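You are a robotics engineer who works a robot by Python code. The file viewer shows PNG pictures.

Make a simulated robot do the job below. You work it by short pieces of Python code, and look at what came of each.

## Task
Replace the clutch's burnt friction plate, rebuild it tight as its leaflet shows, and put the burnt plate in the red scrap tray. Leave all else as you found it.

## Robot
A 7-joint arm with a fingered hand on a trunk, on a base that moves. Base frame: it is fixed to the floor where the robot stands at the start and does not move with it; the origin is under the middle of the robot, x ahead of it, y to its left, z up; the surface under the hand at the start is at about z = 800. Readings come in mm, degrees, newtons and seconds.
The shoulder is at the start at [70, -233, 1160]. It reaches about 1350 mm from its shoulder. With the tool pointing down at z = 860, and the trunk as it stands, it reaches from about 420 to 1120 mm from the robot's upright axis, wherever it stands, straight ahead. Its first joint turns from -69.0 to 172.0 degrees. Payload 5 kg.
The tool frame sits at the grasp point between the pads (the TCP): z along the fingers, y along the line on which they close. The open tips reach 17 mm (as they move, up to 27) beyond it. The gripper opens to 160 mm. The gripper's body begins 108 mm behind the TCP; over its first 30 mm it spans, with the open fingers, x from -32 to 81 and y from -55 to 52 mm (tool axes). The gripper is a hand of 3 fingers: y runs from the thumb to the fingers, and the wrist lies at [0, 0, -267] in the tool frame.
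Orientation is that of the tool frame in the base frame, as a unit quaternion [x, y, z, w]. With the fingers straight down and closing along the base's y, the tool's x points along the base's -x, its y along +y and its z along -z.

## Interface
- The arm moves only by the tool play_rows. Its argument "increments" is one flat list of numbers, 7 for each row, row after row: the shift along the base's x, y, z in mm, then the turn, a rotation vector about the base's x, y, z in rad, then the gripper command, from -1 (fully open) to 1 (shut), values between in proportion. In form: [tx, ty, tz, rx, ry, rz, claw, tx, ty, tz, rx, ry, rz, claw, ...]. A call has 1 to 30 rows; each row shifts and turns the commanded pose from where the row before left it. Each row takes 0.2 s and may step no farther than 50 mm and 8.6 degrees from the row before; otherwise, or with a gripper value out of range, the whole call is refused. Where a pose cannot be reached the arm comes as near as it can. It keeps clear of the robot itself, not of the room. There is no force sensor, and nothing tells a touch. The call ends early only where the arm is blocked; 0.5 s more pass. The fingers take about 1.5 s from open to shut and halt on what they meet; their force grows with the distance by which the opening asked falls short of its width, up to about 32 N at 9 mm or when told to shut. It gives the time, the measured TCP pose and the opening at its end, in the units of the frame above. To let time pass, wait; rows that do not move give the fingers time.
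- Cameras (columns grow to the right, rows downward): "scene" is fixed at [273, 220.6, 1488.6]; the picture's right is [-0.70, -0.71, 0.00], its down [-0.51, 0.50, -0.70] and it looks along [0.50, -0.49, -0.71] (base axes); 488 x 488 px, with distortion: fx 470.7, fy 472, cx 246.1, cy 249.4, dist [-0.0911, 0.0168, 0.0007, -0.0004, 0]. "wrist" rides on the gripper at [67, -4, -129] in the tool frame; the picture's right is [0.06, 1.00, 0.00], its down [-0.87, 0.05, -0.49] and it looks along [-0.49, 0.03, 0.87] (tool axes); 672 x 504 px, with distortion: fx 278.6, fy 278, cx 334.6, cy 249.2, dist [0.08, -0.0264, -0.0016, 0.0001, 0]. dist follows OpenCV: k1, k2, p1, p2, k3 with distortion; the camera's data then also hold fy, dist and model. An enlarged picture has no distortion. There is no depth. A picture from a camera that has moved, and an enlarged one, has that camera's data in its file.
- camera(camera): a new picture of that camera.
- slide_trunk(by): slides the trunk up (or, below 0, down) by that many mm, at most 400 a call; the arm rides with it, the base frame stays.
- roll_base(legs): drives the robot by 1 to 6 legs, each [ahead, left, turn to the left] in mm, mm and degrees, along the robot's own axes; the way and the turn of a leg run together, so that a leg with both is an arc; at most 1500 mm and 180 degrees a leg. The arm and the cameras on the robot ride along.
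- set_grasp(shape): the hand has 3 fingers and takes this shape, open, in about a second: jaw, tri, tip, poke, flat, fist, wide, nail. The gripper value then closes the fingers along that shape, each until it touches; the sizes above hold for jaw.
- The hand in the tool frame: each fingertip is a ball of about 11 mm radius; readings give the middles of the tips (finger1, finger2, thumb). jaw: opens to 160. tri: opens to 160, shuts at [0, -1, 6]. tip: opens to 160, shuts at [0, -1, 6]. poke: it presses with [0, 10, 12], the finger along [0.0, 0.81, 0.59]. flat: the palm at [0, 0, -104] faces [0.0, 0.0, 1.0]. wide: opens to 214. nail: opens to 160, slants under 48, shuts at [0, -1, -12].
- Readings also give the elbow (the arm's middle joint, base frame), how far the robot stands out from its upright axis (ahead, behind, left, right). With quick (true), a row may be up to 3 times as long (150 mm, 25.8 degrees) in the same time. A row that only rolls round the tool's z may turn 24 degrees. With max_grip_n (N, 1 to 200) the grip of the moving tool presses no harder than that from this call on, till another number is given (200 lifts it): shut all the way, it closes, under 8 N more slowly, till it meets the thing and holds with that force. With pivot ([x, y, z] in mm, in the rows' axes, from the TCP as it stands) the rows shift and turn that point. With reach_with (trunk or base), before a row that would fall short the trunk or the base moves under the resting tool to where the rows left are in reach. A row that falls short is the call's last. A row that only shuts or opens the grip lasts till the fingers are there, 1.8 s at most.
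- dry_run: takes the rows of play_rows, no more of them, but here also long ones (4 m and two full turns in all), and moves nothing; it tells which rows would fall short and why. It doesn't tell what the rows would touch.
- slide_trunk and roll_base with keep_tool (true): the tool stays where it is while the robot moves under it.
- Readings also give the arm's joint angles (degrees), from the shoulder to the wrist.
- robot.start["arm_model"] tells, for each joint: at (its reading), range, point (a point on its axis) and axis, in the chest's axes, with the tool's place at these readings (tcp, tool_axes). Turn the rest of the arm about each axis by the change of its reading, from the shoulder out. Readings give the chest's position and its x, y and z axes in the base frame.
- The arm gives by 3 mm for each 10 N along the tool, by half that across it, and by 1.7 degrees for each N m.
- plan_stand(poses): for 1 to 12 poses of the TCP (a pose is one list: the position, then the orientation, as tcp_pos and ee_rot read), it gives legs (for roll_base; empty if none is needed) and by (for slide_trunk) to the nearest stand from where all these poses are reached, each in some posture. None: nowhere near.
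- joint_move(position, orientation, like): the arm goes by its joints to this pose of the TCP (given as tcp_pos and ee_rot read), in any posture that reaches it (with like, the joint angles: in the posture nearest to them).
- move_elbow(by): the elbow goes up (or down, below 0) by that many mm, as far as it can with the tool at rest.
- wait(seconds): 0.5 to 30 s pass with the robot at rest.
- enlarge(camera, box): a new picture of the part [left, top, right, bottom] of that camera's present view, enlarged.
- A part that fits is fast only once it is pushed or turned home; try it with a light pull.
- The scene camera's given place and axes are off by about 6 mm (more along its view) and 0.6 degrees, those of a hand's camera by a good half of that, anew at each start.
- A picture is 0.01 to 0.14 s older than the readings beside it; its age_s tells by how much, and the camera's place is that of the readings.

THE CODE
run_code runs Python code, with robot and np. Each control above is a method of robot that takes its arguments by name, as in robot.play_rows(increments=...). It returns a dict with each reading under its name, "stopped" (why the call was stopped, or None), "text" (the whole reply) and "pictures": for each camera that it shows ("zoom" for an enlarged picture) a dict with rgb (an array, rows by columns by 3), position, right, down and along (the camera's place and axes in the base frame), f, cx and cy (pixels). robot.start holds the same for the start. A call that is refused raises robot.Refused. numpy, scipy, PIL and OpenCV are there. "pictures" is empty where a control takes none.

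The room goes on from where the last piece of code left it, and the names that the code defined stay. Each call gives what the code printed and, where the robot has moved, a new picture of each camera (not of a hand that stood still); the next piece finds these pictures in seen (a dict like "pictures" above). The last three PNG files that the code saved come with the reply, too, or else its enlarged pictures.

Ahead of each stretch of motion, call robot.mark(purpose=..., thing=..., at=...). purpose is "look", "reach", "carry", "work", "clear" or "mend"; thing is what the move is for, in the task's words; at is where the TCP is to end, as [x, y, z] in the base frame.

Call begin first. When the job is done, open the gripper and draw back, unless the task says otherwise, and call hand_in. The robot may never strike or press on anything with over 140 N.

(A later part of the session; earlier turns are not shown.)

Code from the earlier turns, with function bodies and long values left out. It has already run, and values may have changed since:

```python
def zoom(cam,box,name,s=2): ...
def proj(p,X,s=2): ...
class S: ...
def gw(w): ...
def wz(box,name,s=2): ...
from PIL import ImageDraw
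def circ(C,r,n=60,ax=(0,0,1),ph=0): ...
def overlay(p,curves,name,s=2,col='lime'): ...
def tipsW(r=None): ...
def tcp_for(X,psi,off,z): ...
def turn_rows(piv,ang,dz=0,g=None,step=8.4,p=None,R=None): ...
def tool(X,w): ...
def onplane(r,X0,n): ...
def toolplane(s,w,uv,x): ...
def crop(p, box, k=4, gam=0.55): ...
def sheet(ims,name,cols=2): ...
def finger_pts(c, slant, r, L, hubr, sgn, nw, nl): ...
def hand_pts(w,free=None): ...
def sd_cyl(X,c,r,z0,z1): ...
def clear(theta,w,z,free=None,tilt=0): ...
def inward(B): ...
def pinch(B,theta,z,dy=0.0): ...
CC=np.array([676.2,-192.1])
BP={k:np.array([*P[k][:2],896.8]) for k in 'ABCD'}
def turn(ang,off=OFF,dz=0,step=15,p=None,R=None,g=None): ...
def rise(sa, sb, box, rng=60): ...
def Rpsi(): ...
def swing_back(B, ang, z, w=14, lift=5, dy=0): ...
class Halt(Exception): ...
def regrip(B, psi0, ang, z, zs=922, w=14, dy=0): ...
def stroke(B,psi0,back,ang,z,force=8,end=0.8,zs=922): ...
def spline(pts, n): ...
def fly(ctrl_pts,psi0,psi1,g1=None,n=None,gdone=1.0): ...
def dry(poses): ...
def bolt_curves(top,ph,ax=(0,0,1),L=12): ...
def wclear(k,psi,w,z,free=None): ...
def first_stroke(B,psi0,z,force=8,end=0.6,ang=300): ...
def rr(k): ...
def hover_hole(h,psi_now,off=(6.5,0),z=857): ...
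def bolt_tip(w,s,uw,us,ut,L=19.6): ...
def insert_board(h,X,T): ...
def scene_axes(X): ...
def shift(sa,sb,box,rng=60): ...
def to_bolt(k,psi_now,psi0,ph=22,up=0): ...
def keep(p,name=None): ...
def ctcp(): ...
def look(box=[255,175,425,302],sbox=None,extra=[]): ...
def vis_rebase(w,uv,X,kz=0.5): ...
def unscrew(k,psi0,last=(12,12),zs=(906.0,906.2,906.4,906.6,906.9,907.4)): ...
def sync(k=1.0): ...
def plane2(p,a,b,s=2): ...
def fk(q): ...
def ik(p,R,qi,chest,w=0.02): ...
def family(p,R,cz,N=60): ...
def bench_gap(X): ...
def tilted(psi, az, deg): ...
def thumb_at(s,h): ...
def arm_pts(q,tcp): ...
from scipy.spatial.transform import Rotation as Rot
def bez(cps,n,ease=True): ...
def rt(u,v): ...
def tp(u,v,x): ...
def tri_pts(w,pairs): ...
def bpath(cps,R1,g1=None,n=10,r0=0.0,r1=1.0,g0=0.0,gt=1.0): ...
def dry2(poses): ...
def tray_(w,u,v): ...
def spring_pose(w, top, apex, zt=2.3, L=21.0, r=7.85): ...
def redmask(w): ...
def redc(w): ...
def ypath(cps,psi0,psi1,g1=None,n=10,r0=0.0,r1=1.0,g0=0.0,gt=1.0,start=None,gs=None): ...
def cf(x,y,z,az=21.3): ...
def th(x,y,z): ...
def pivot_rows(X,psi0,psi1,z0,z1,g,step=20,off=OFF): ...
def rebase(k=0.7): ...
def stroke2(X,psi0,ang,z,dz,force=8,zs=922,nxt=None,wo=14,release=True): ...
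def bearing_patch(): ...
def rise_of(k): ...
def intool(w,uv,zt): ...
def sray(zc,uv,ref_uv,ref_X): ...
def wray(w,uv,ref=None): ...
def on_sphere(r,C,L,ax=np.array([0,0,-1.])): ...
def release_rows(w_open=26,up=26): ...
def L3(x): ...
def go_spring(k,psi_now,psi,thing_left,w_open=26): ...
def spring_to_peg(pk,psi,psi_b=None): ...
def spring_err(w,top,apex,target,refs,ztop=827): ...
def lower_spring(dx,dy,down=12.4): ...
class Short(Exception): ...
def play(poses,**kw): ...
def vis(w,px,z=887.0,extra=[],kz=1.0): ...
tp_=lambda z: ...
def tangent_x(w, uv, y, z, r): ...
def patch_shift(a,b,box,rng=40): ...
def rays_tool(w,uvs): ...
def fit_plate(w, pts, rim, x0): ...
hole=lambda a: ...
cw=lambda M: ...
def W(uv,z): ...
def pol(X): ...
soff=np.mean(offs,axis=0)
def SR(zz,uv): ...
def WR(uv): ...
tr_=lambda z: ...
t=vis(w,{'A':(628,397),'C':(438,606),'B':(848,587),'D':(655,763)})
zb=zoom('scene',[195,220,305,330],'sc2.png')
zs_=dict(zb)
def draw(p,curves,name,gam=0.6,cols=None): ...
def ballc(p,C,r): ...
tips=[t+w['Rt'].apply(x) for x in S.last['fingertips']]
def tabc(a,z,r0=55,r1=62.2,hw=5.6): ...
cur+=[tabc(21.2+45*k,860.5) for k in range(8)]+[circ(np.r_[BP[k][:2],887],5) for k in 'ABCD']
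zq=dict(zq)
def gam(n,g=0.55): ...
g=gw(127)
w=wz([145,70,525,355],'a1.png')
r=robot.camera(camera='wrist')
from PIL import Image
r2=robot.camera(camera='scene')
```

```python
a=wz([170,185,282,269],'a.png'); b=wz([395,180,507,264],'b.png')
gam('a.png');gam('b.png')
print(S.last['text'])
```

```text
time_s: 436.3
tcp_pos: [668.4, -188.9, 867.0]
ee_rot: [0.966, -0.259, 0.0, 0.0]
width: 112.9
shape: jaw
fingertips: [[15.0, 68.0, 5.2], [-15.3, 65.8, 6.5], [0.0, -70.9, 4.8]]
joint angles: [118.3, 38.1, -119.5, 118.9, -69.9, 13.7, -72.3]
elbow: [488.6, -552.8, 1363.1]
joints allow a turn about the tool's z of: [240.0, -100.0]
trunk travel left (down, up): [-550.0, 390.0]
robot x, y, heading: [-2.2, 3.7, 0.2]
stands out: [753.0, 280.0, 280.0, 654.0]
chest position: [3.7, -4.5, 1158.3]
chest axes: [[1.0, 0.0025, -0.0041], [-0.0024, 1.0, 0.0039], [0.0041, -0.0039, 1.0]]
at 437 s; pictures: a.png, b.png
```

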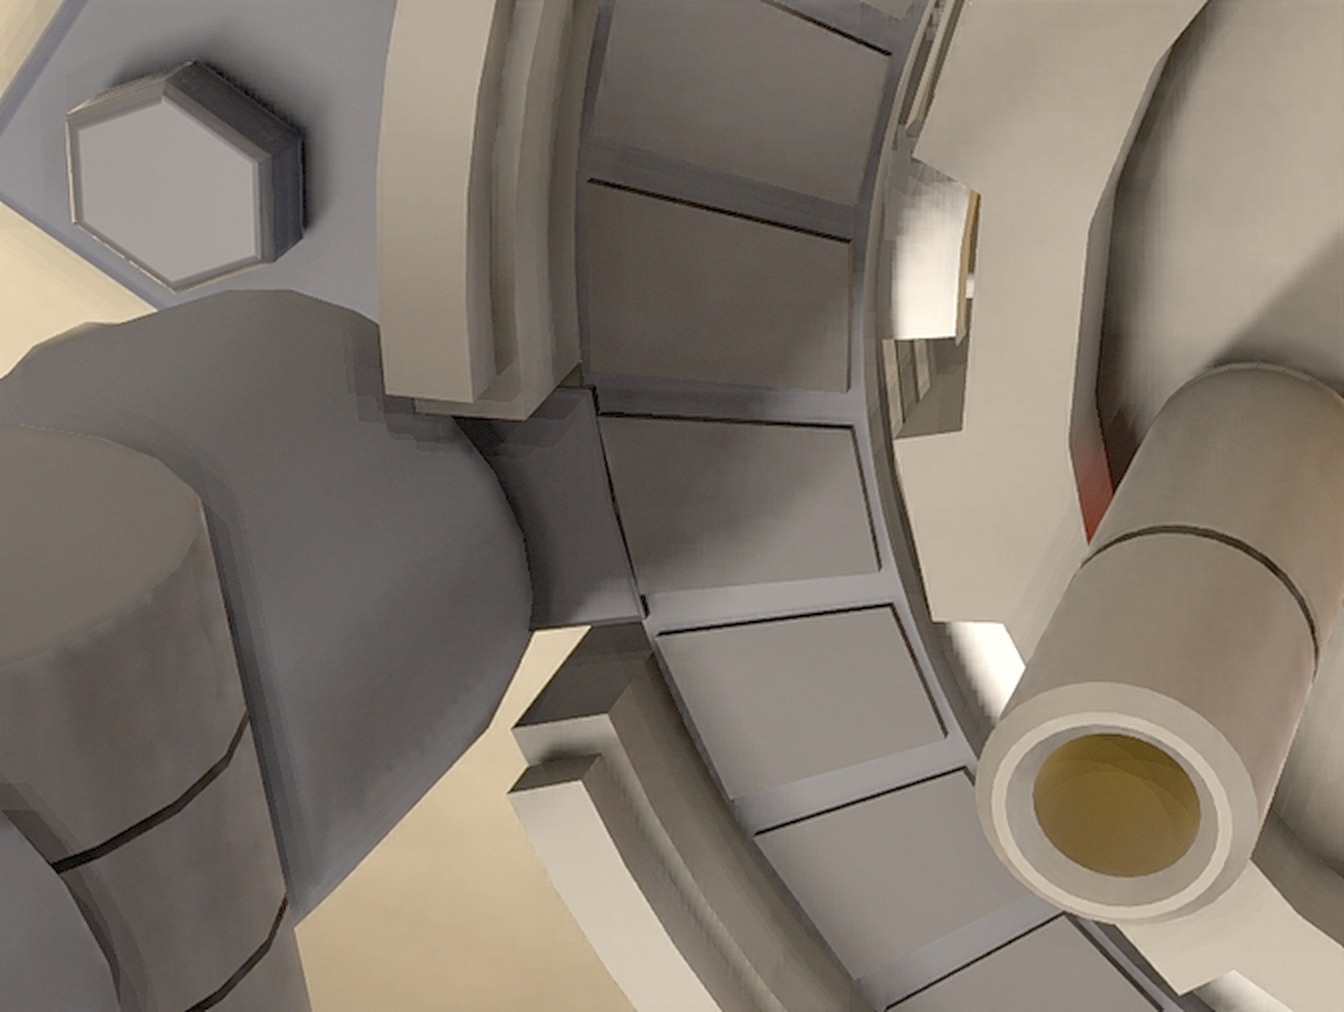

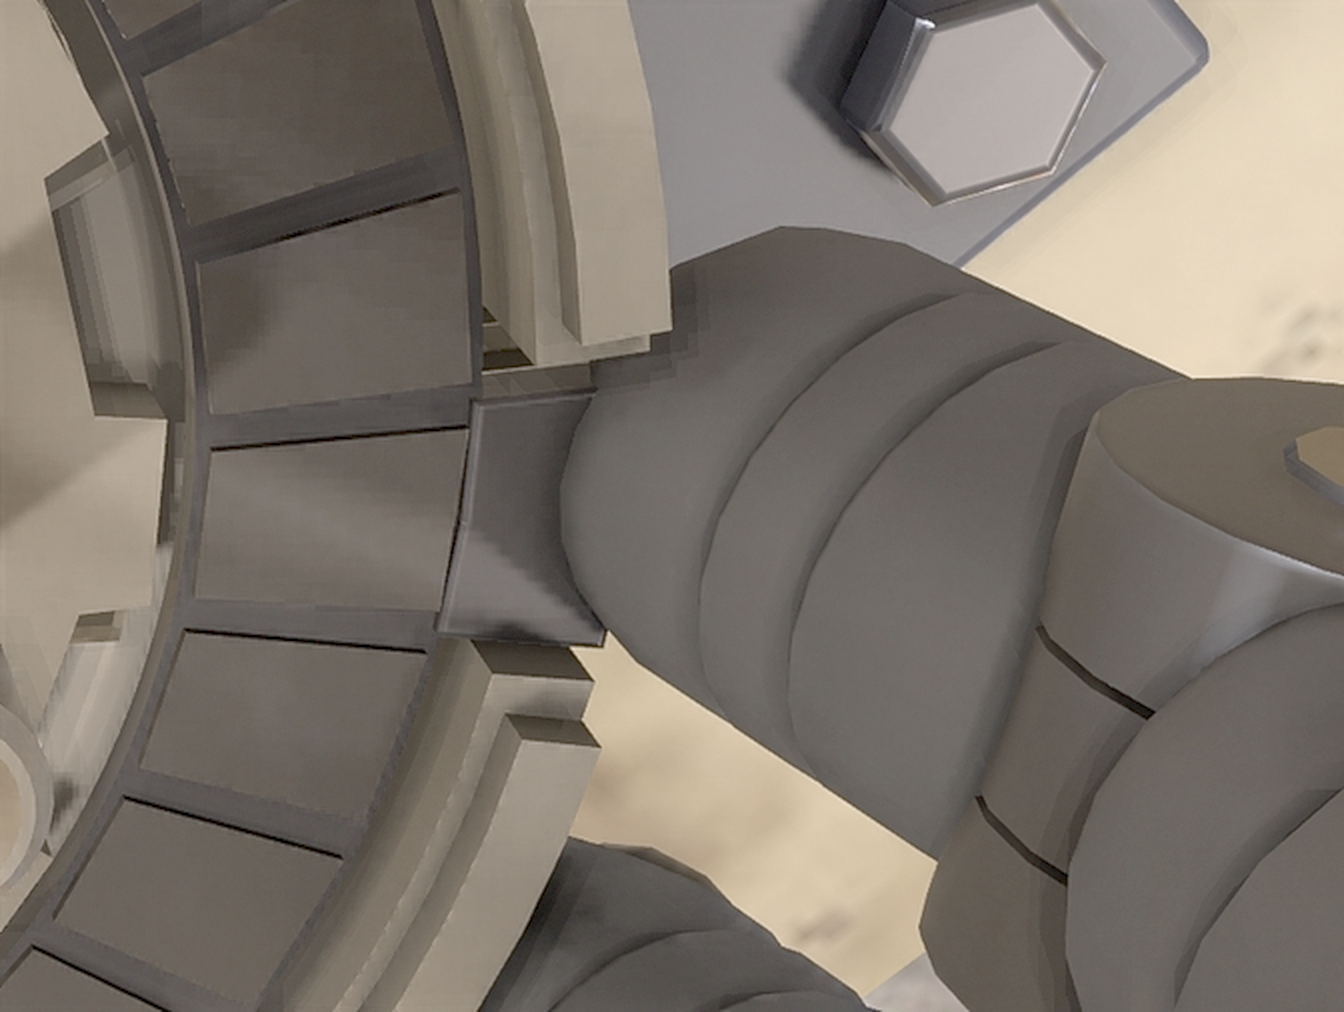

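```python
a=zoom('scene',[185,235,266,316],'a.png'); b=zoom('scene',[240,225,321,306],'b.png')
gam('a.png');gam('b.png')
print(robot.start['text'][:3000])
```

```text
time_s: 0.0
tcp_pos: [690.4, -310.6, 1084.6]
ee_rot: [0.001, 1.0, 0.001, -0.001]
width: 160.0
shape: jaw
fingertips: [[15.4, 90.1, 6.4], [-15.4, 89.6, 6.3], [0.1, -92.3, 5.0]]
joint angles: [-26.9, 146.8, 31.3, 112.1, -58.4, 39.7, 63.3]
elbow: [315.7, -522.8, 1577.1]
trunk travel left (down, up): [-550.0, 390.0]
robot x, y, heading: [-1.7, -0.2, -0.0]
stands out: [755.0, 280.0, 280.0, 629.0]
chest position: [4.7, -4.7, 1159.6]
chest axes: [[1.0, 0.0, -0.0036], [0.0, 1.0, 0.004], [0.0036, -0.004, 1.0]]
at 437 s; pictures: a.png, b.png
```

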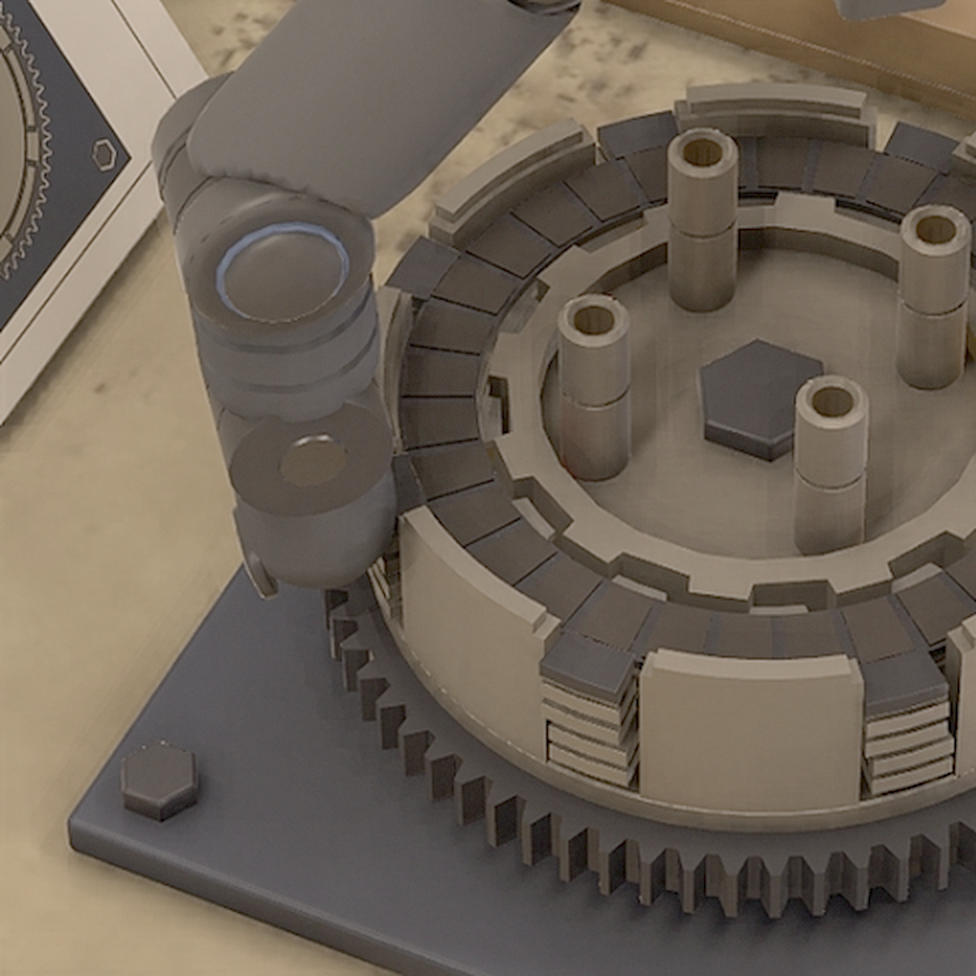

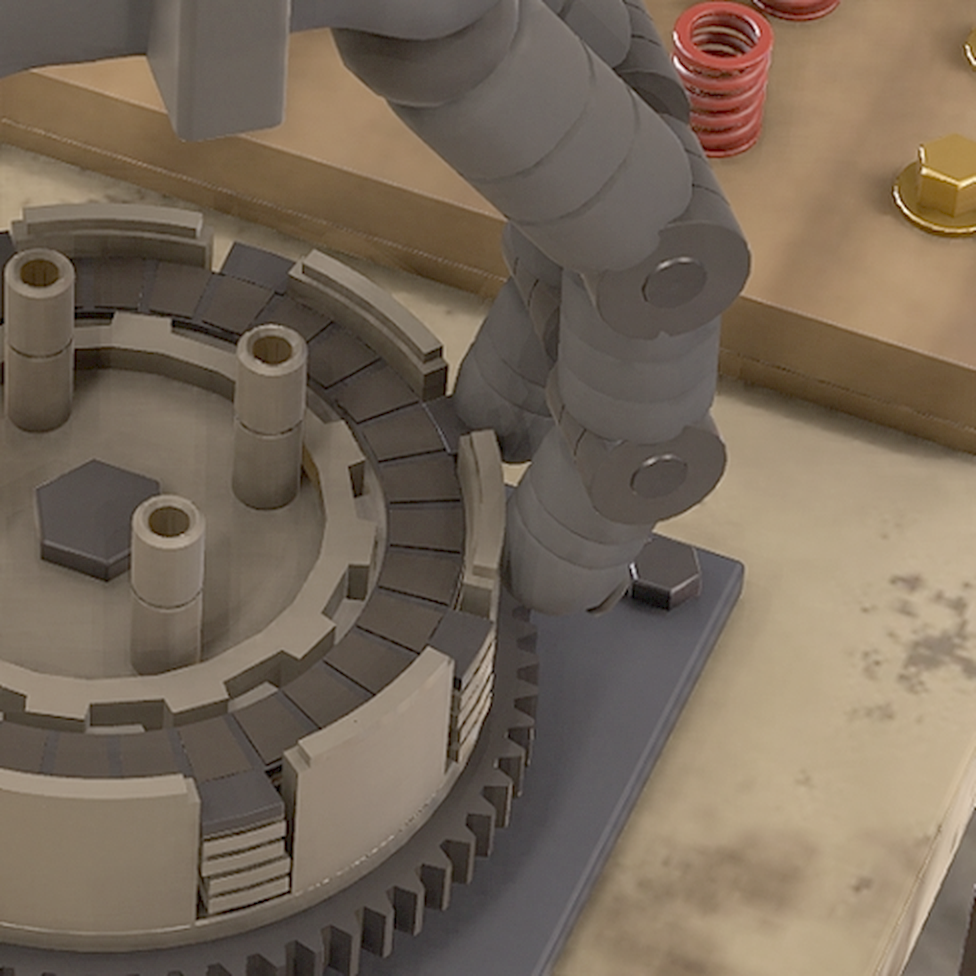

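```python
L=S.last; Rm=Rot.from_quat(L['ee_rot']); T=np.array(L['tcp_pos'])
tips=[T+Rm.apply(t) for t in L['fingertips']]; print(np.round(tips,1))
for box,nm in (([240,225,321,306],'b.png'),([185,235,266,316],'a.png')):
    z=zoom('scene',box,nm); q=dict(z); q['position']=np.array(z['position'])+soff
    cur=[ballc(q,t,r) for t,r in zip(tips,(10,10,11.5))]+[tabc(21.2+45*k,861) for k in range(8)]+[circ(np.r_[BP[k][:2],887],5) for k in 'ABCD']+[circ(np.r_[CC[:2],866.3],60.8)]
    draw(q,cur,nm,cols=['red']*3+['lime']*8+['cyan']*5)
```

```text
[[ 647.4 -255.3  861.8]
 [ 622.2 -238.2  860.5]
 [ 703.9 -127.5  862.2]]
at 437 s; pictures: b.png, a.png
```

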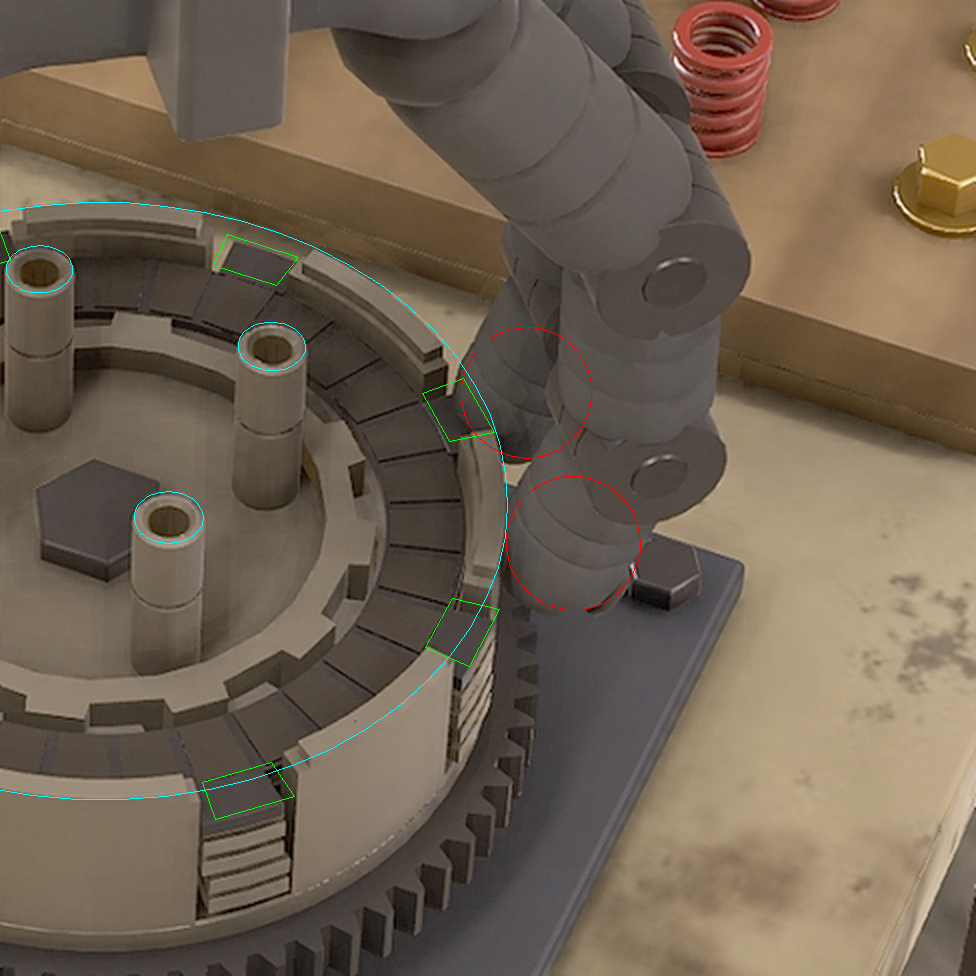

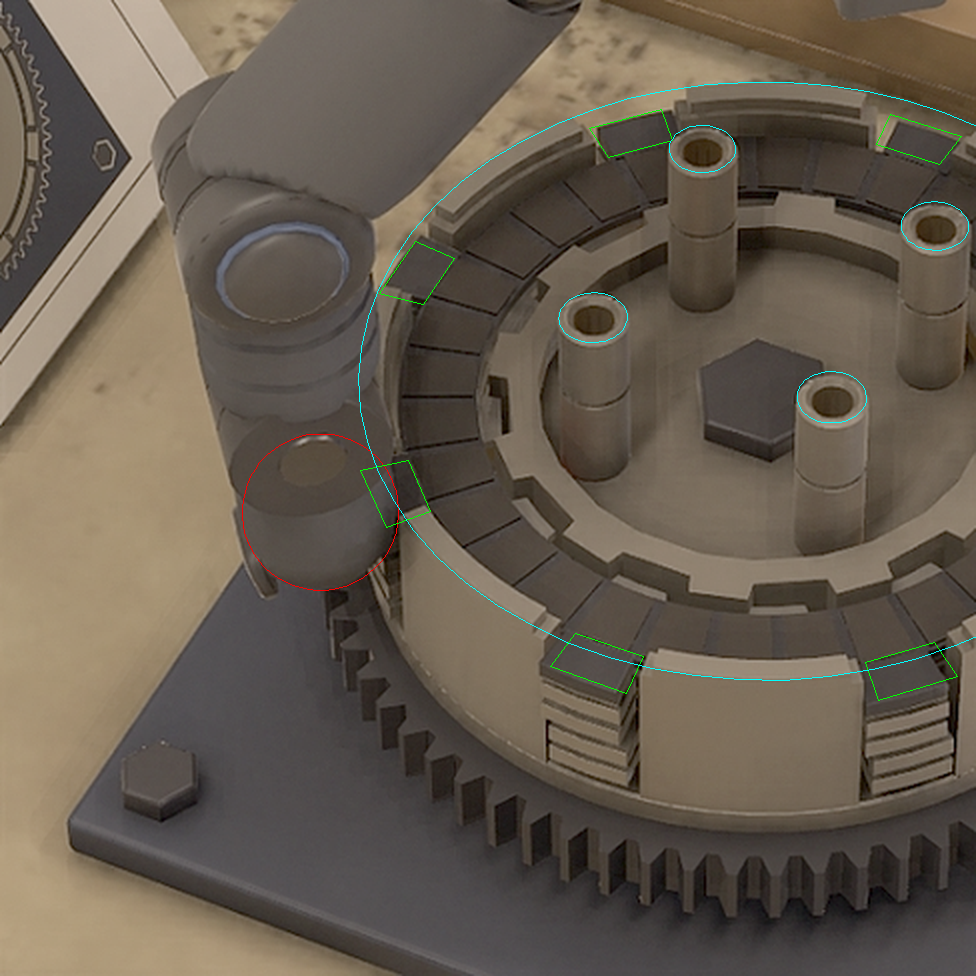

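```python
robot.mark(purpose='work',thing='burnt friction plate',at=list(map(float,tr_(866.3))))
wa0=wz([170,185,282,269],'a0.png'); wb0=wz([395,180,507,264],'b0.png')
r=play([(S.p.copy(),S.R,1.0)]*3,max_grip_n=14)
print(r['text'][:400])
r=robot.wait(seconds=0.5); print(r['text'][:400])
wa1=wz([170,185,282,269],'a.png'); wb1=wz([395,180,507,264],'b.png'); gam('a.png');gam('b.png')
```

```text
t 437.9 tcp [668.7, -190.2, 874.8] err [-0.91 -1.89  8.5 ] rot err [ 0.1  -0.5  -0.59] w 98.1 stop None
   tips [[15.2, 55.4, 5.5], [-15.5, 63.3, 6.1], [-0.2, -55.0, 5.1]] j [118.8, 38.4, -119.3, 119.0, -70.0, 13.8, -72.1]
time_s: 437.9
tcp_pos: [668.7, -190.2, 874.8]
ee_rot: [0.965, -0.263, 0.004, -0.002]
width: 98.1
shape: jaw
fingertips: [[15.2, 55.4, 5.5], [-15.5, 63.3, 6.1], [-0.2, -55.0, 5.1]]
joint angles: [118.8, 38.4, -119.3, 119.0, -70.0, 13.8, -72.1]
elbow: [482.0, -553.1, 1367.2]
joints allow a turn about the tool's z of: [240.0, -100.0]
trunk travel left (down, up): [-550.0, 390.0]
robot x, y, heading: 
time_s: 438.5
tcp_pos: [667.8, -189.9, 873.9]
ee_rot: [0.963, -0.269, 0.002, -0.001]
width: 85.4
shape: jaw
fingertips: [[14.8, 52.4, 4.8], [-15.2, 62.5, 6.2], [0.0, -51.5, 3.8]]
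joint angles: [118.7, 38.3, -119.3, 118.8, -70.3, 14.0, -71.4]
elbow: [481.9, -552.5, 1364.4]
trunk travel left (down, up): [-550.0, 390.0]
robot x, y, heading: [-2.2, 3.7, 0.2]
stands out: [752.0, 280.0, 280.0, 655.0]
ch
at 440 s; pictures: scene, wrist, b0.png, a.png, b.png
```

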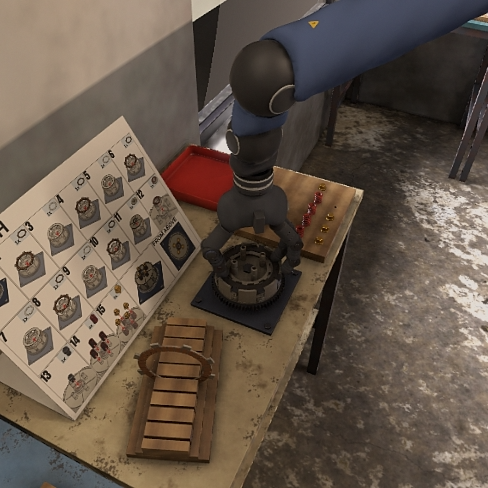

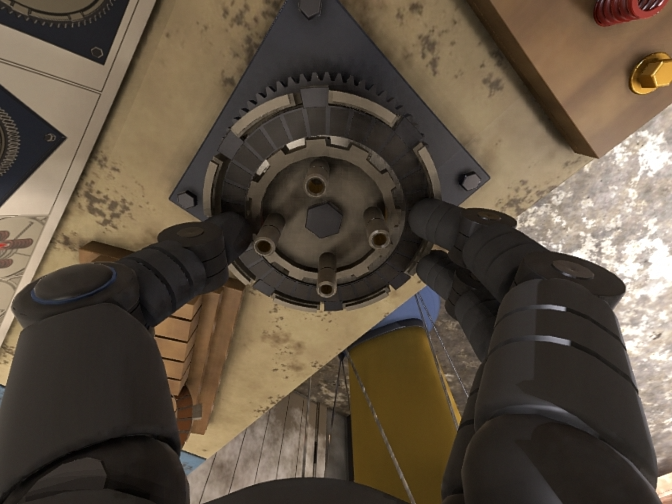

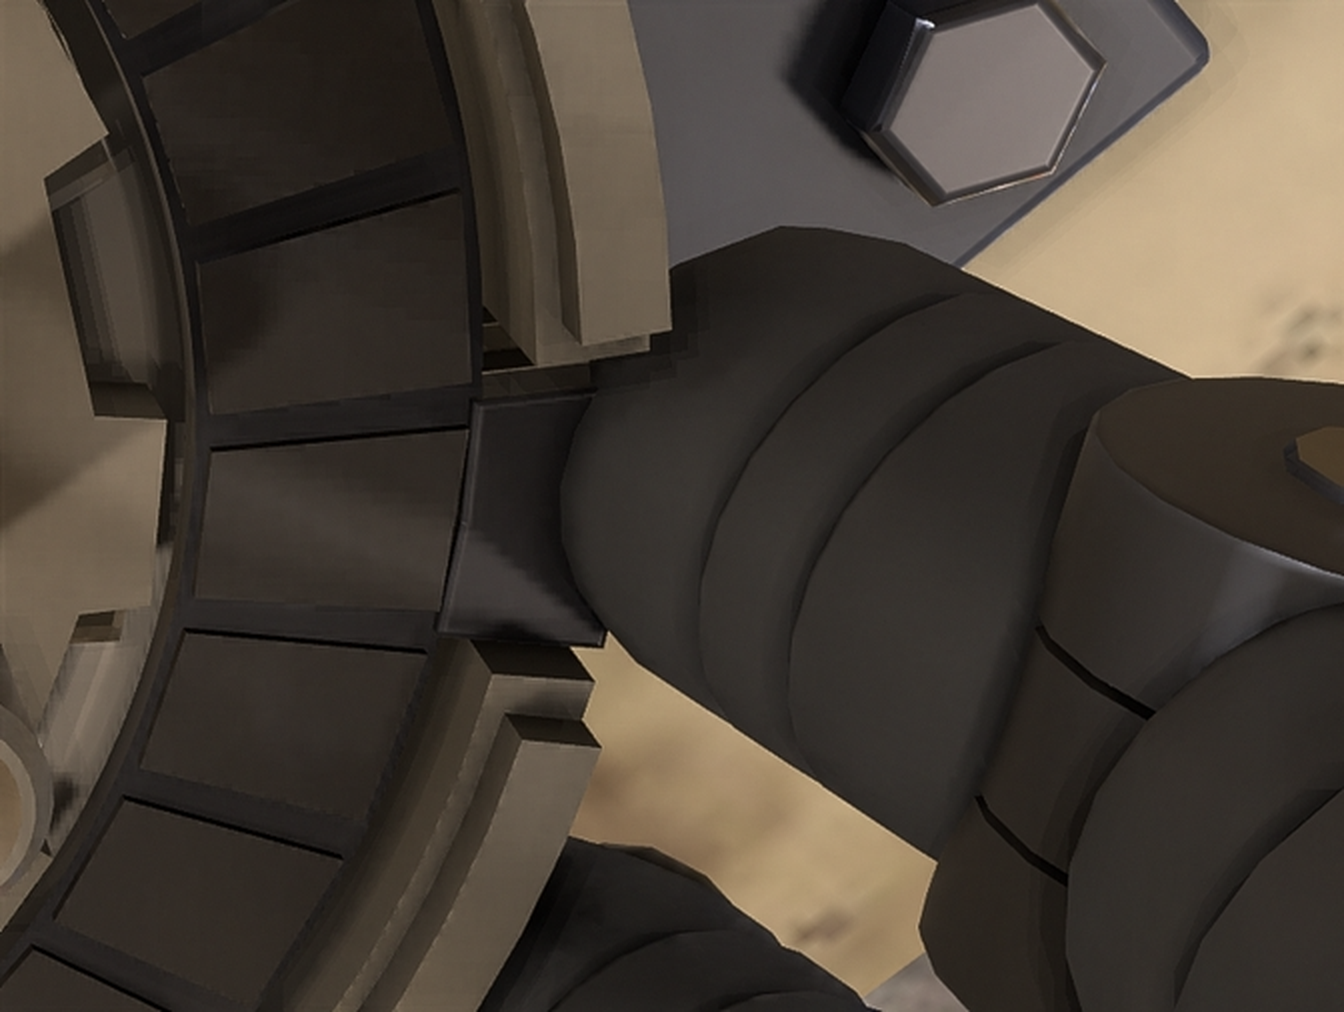

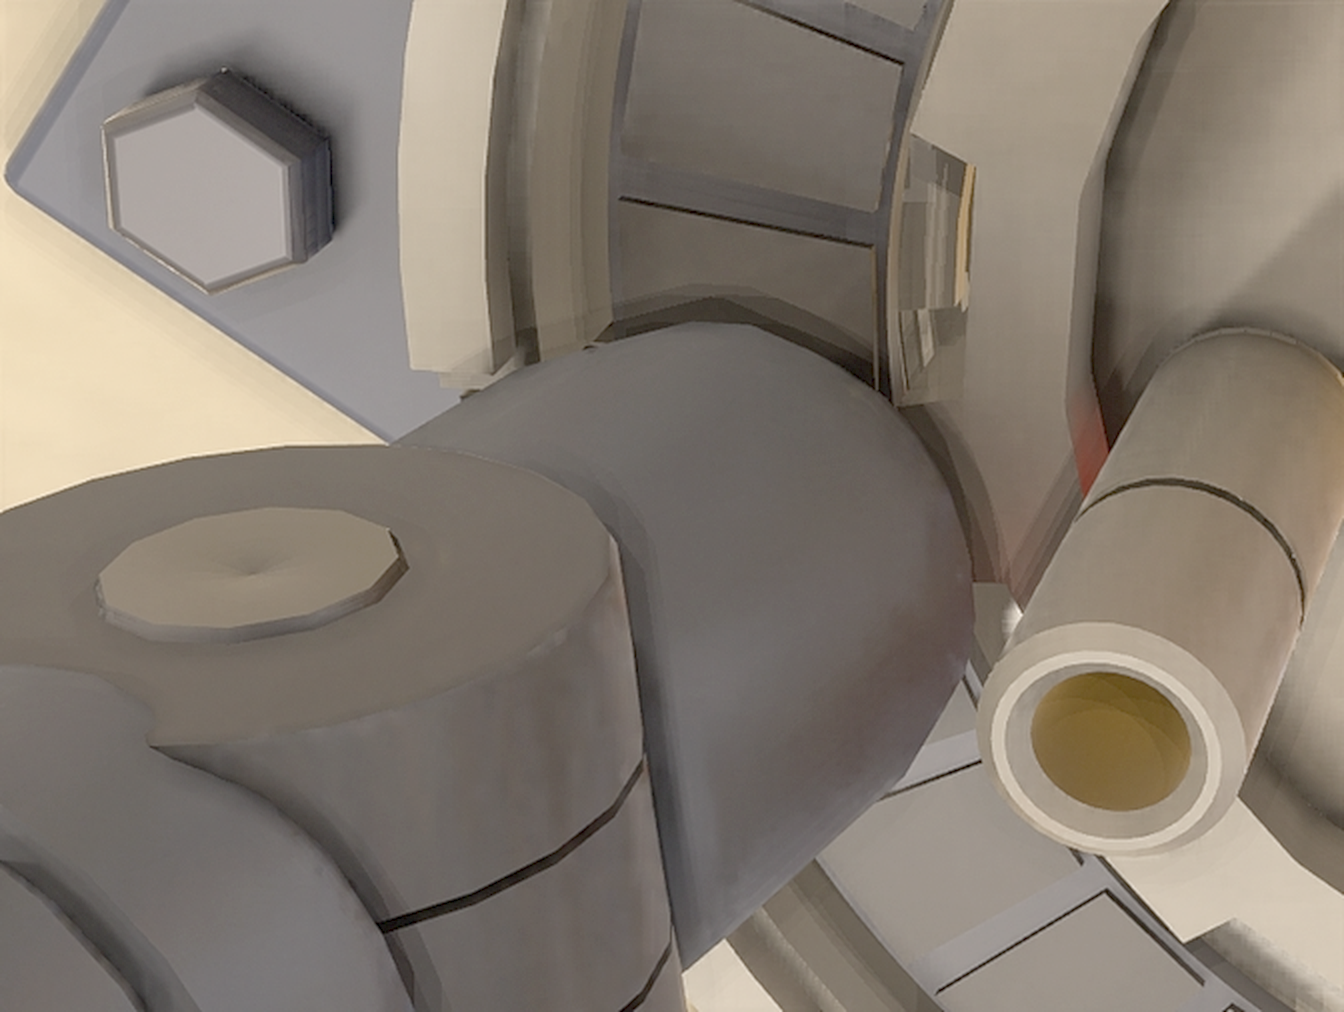

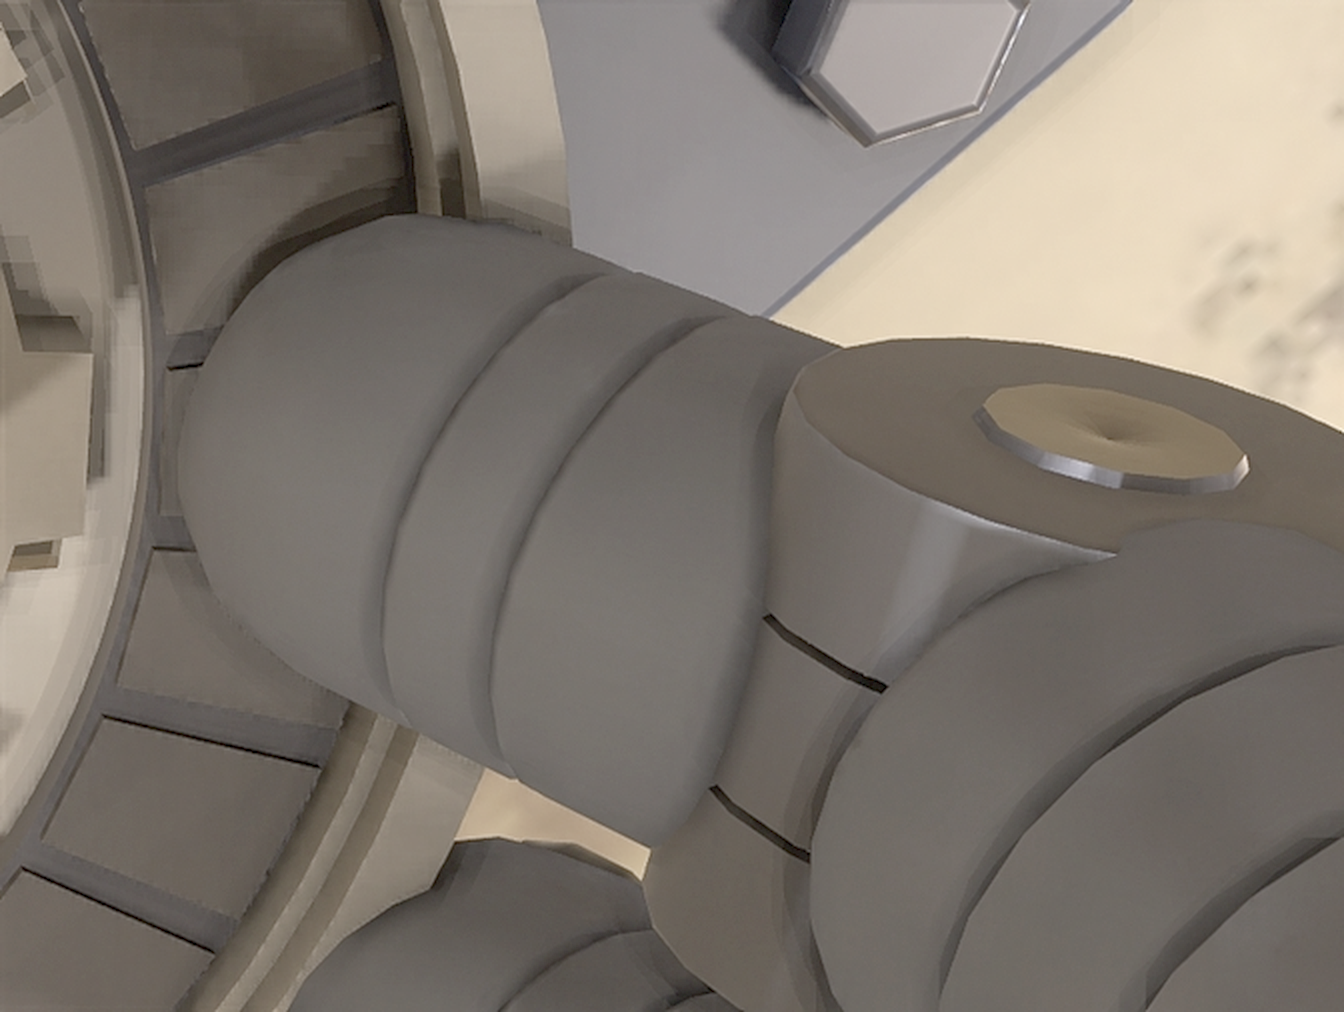

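```python
L=S.last; r=robot.camera(camera='wrist'); 
print({k:L[k] for k in ('tcp_pos','width','fingertips')})
Rm=Rot.from_quat([0.963,-0.269,0.002,-0.001]); T=np.array([667.8,-189.9,873.9])
tips=[T+Rm.apply(t) for t in [[14.8, 52.4, 4.8], [-15.2, 62.5, 6.2], [0.0, -51.5, 3.8]]]; print(np.round(tips,1), [np.linalg.norm(t[:2]-CC[:2]).round(1) for t in tips])
for box,nm in (([240,225,321,306],'b.png'),([185,235,266,316],'a.png')):
    z=zoom('scene',box,nm); q=dict(z); q['position']=np.array(z['position'])+soff
    cur=[ballc(q,t,r) for t,r in zip(tips,(10,10,11.5))]+[tabc(20+45*k,860) for k in range(8)]
    draw(q,cur,nm,cols=['red']*3+['lime']*8+['cyan']*5)
w1=wz([190,60,470,330],'c.png'); 
overlay(w1,[circ(np.r_[CC[:2],860],55),circ(np.r_[CC[:2],860],43)]+[circ(np.r_[BP[k][:2],887],5) for k in 'ABCD']+[tabc(20+45*k,860) for k in range(8)],'c.png'); gam('c.png')
```

```text
{'tcp_pos': [668.7, -190.2, 874.8], 'width': 98.1, 'fingertips': [[15.2, 55.4, 5.5], [-15.5, 63.3, 6.1], [-0.2, -55.0, 5.1]]}
[[ 653.3 -242.4  869. ]
 [ 622.4 -235.5  867.5]
 [ 694.5 -145.9  870.3]] [np.float64(55.2), np.float64(69.1), np.float64(49.7)]
at 446 s; pictures: b.png, a.png, c.png
```

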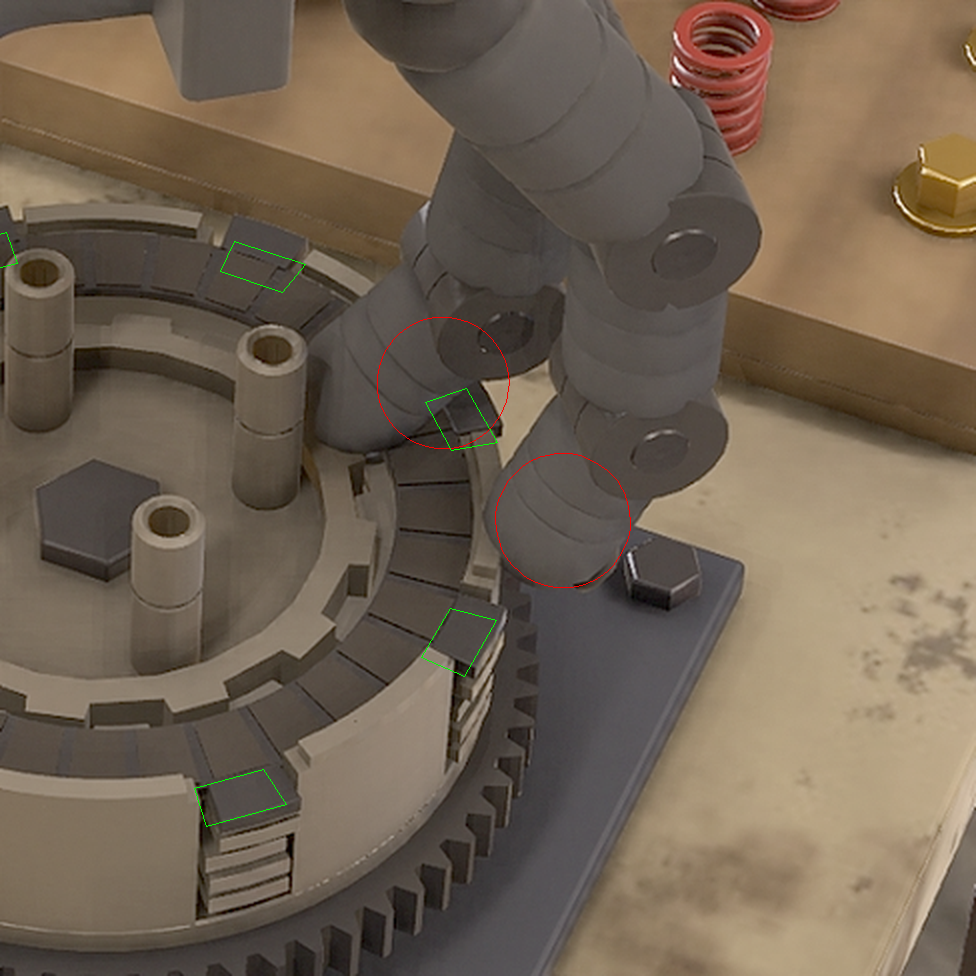

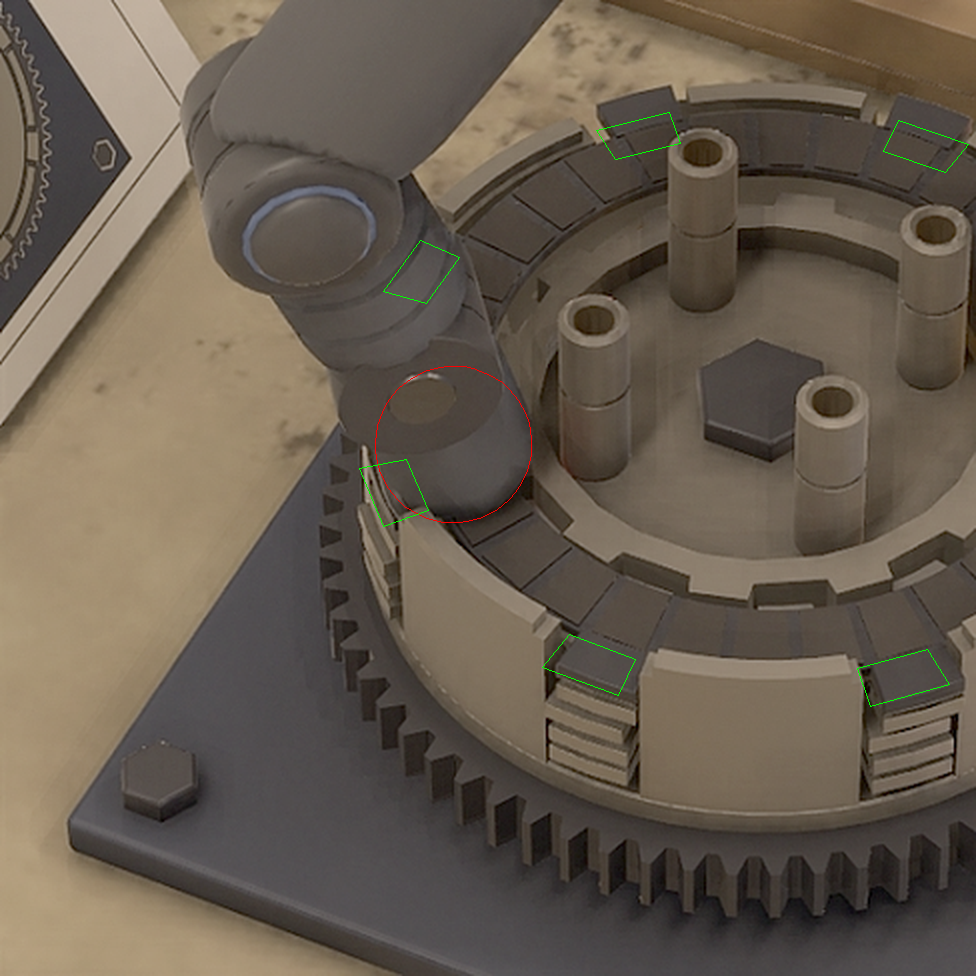

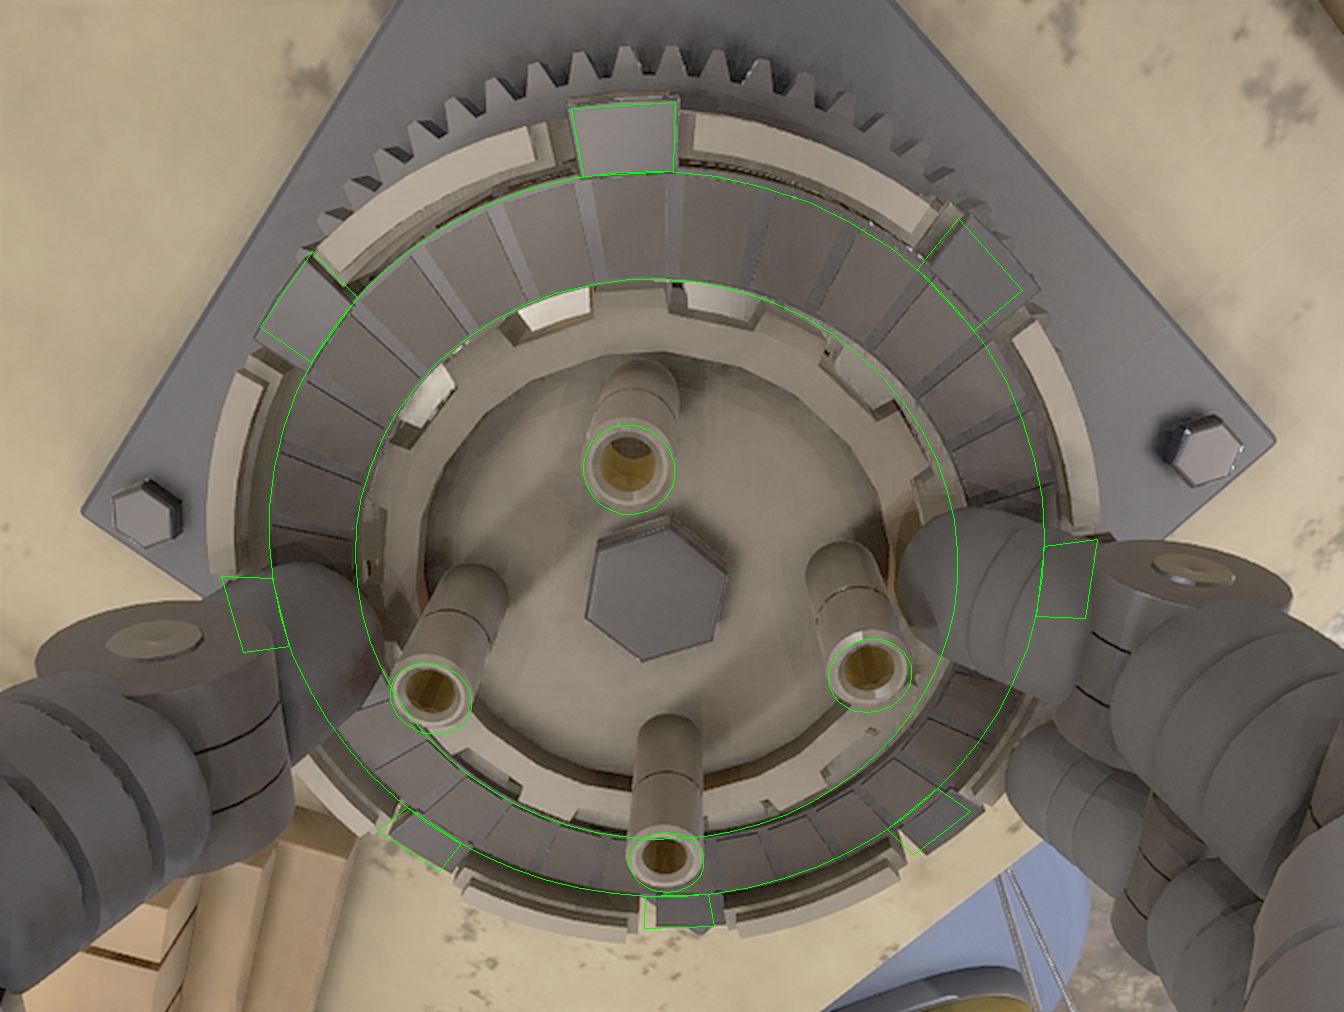

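```python
robot.mark(purpose='mend',thing='burnt friction plate',at=list(map(float,tr_(886))))
r=play([(tr_(877),S.R,gw(80)),(tr_(885),S.R,gw(95)),(tr_(886),S.R,gw(120)),(tr_(886),S.R,gw(134))],max_grip_n=3)
r=robot.wait(seconds=0.5); print(r['text'][:300])
z=zoom('scene',[205,230,295,320],'b.png'); q=dict(z); q['position']=np.array(z['position'])+soff
draw(q,[tabc(21.2+45*k,860) for k in range(8)],'b.png')
w1=wz([190,60,470,330],'c.png'); 
overlay(w1,[circ(np.r_[CC[:2],860],55),circ(np.r_[CC[:2],860],43)]+[circ(np.r_[BP[k][:2],887],5) for k in 'ABCD']+[tabc(21.2+45*k,860) for k in range(8)],'c.png'); gam('c.png')
```

```text
t 447.5 tcp [668.6, -188.2, 884.8] err [-1.01  0.11 -1.2 ] rot err [ 0.14  0.08 -0.23] w 135.7 stop None
   tips [[15.0, 78.1, 6.4], [-14.6, 79.6, 7.5], [-0.3, -78.7, 4.8]] j [120.1, 38.1, -119.4, 118.9, -70.3, 15.5, -72.2]
time_s: 448.0
tcp_pos: [668.6, -188.1, 884.8]
ee_rot: [0.966, -0.26, -0.001, -0.001]
width: 135.4
shape: jaw
fingertips: [[15.0, 78.1, 6.4], [-15.5, 77.1, 6.9], [-0.3, -78.7, 4.8]]
joint angles: [120.1, 38.1, -119.4, 118.9, -70.3, 15.5, -72.2]
elbow: [483.2, -551.5, 1373.2]
trunk travel left (down,
at 448 s; pictures: scene, wrist, b.png, c.png
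```

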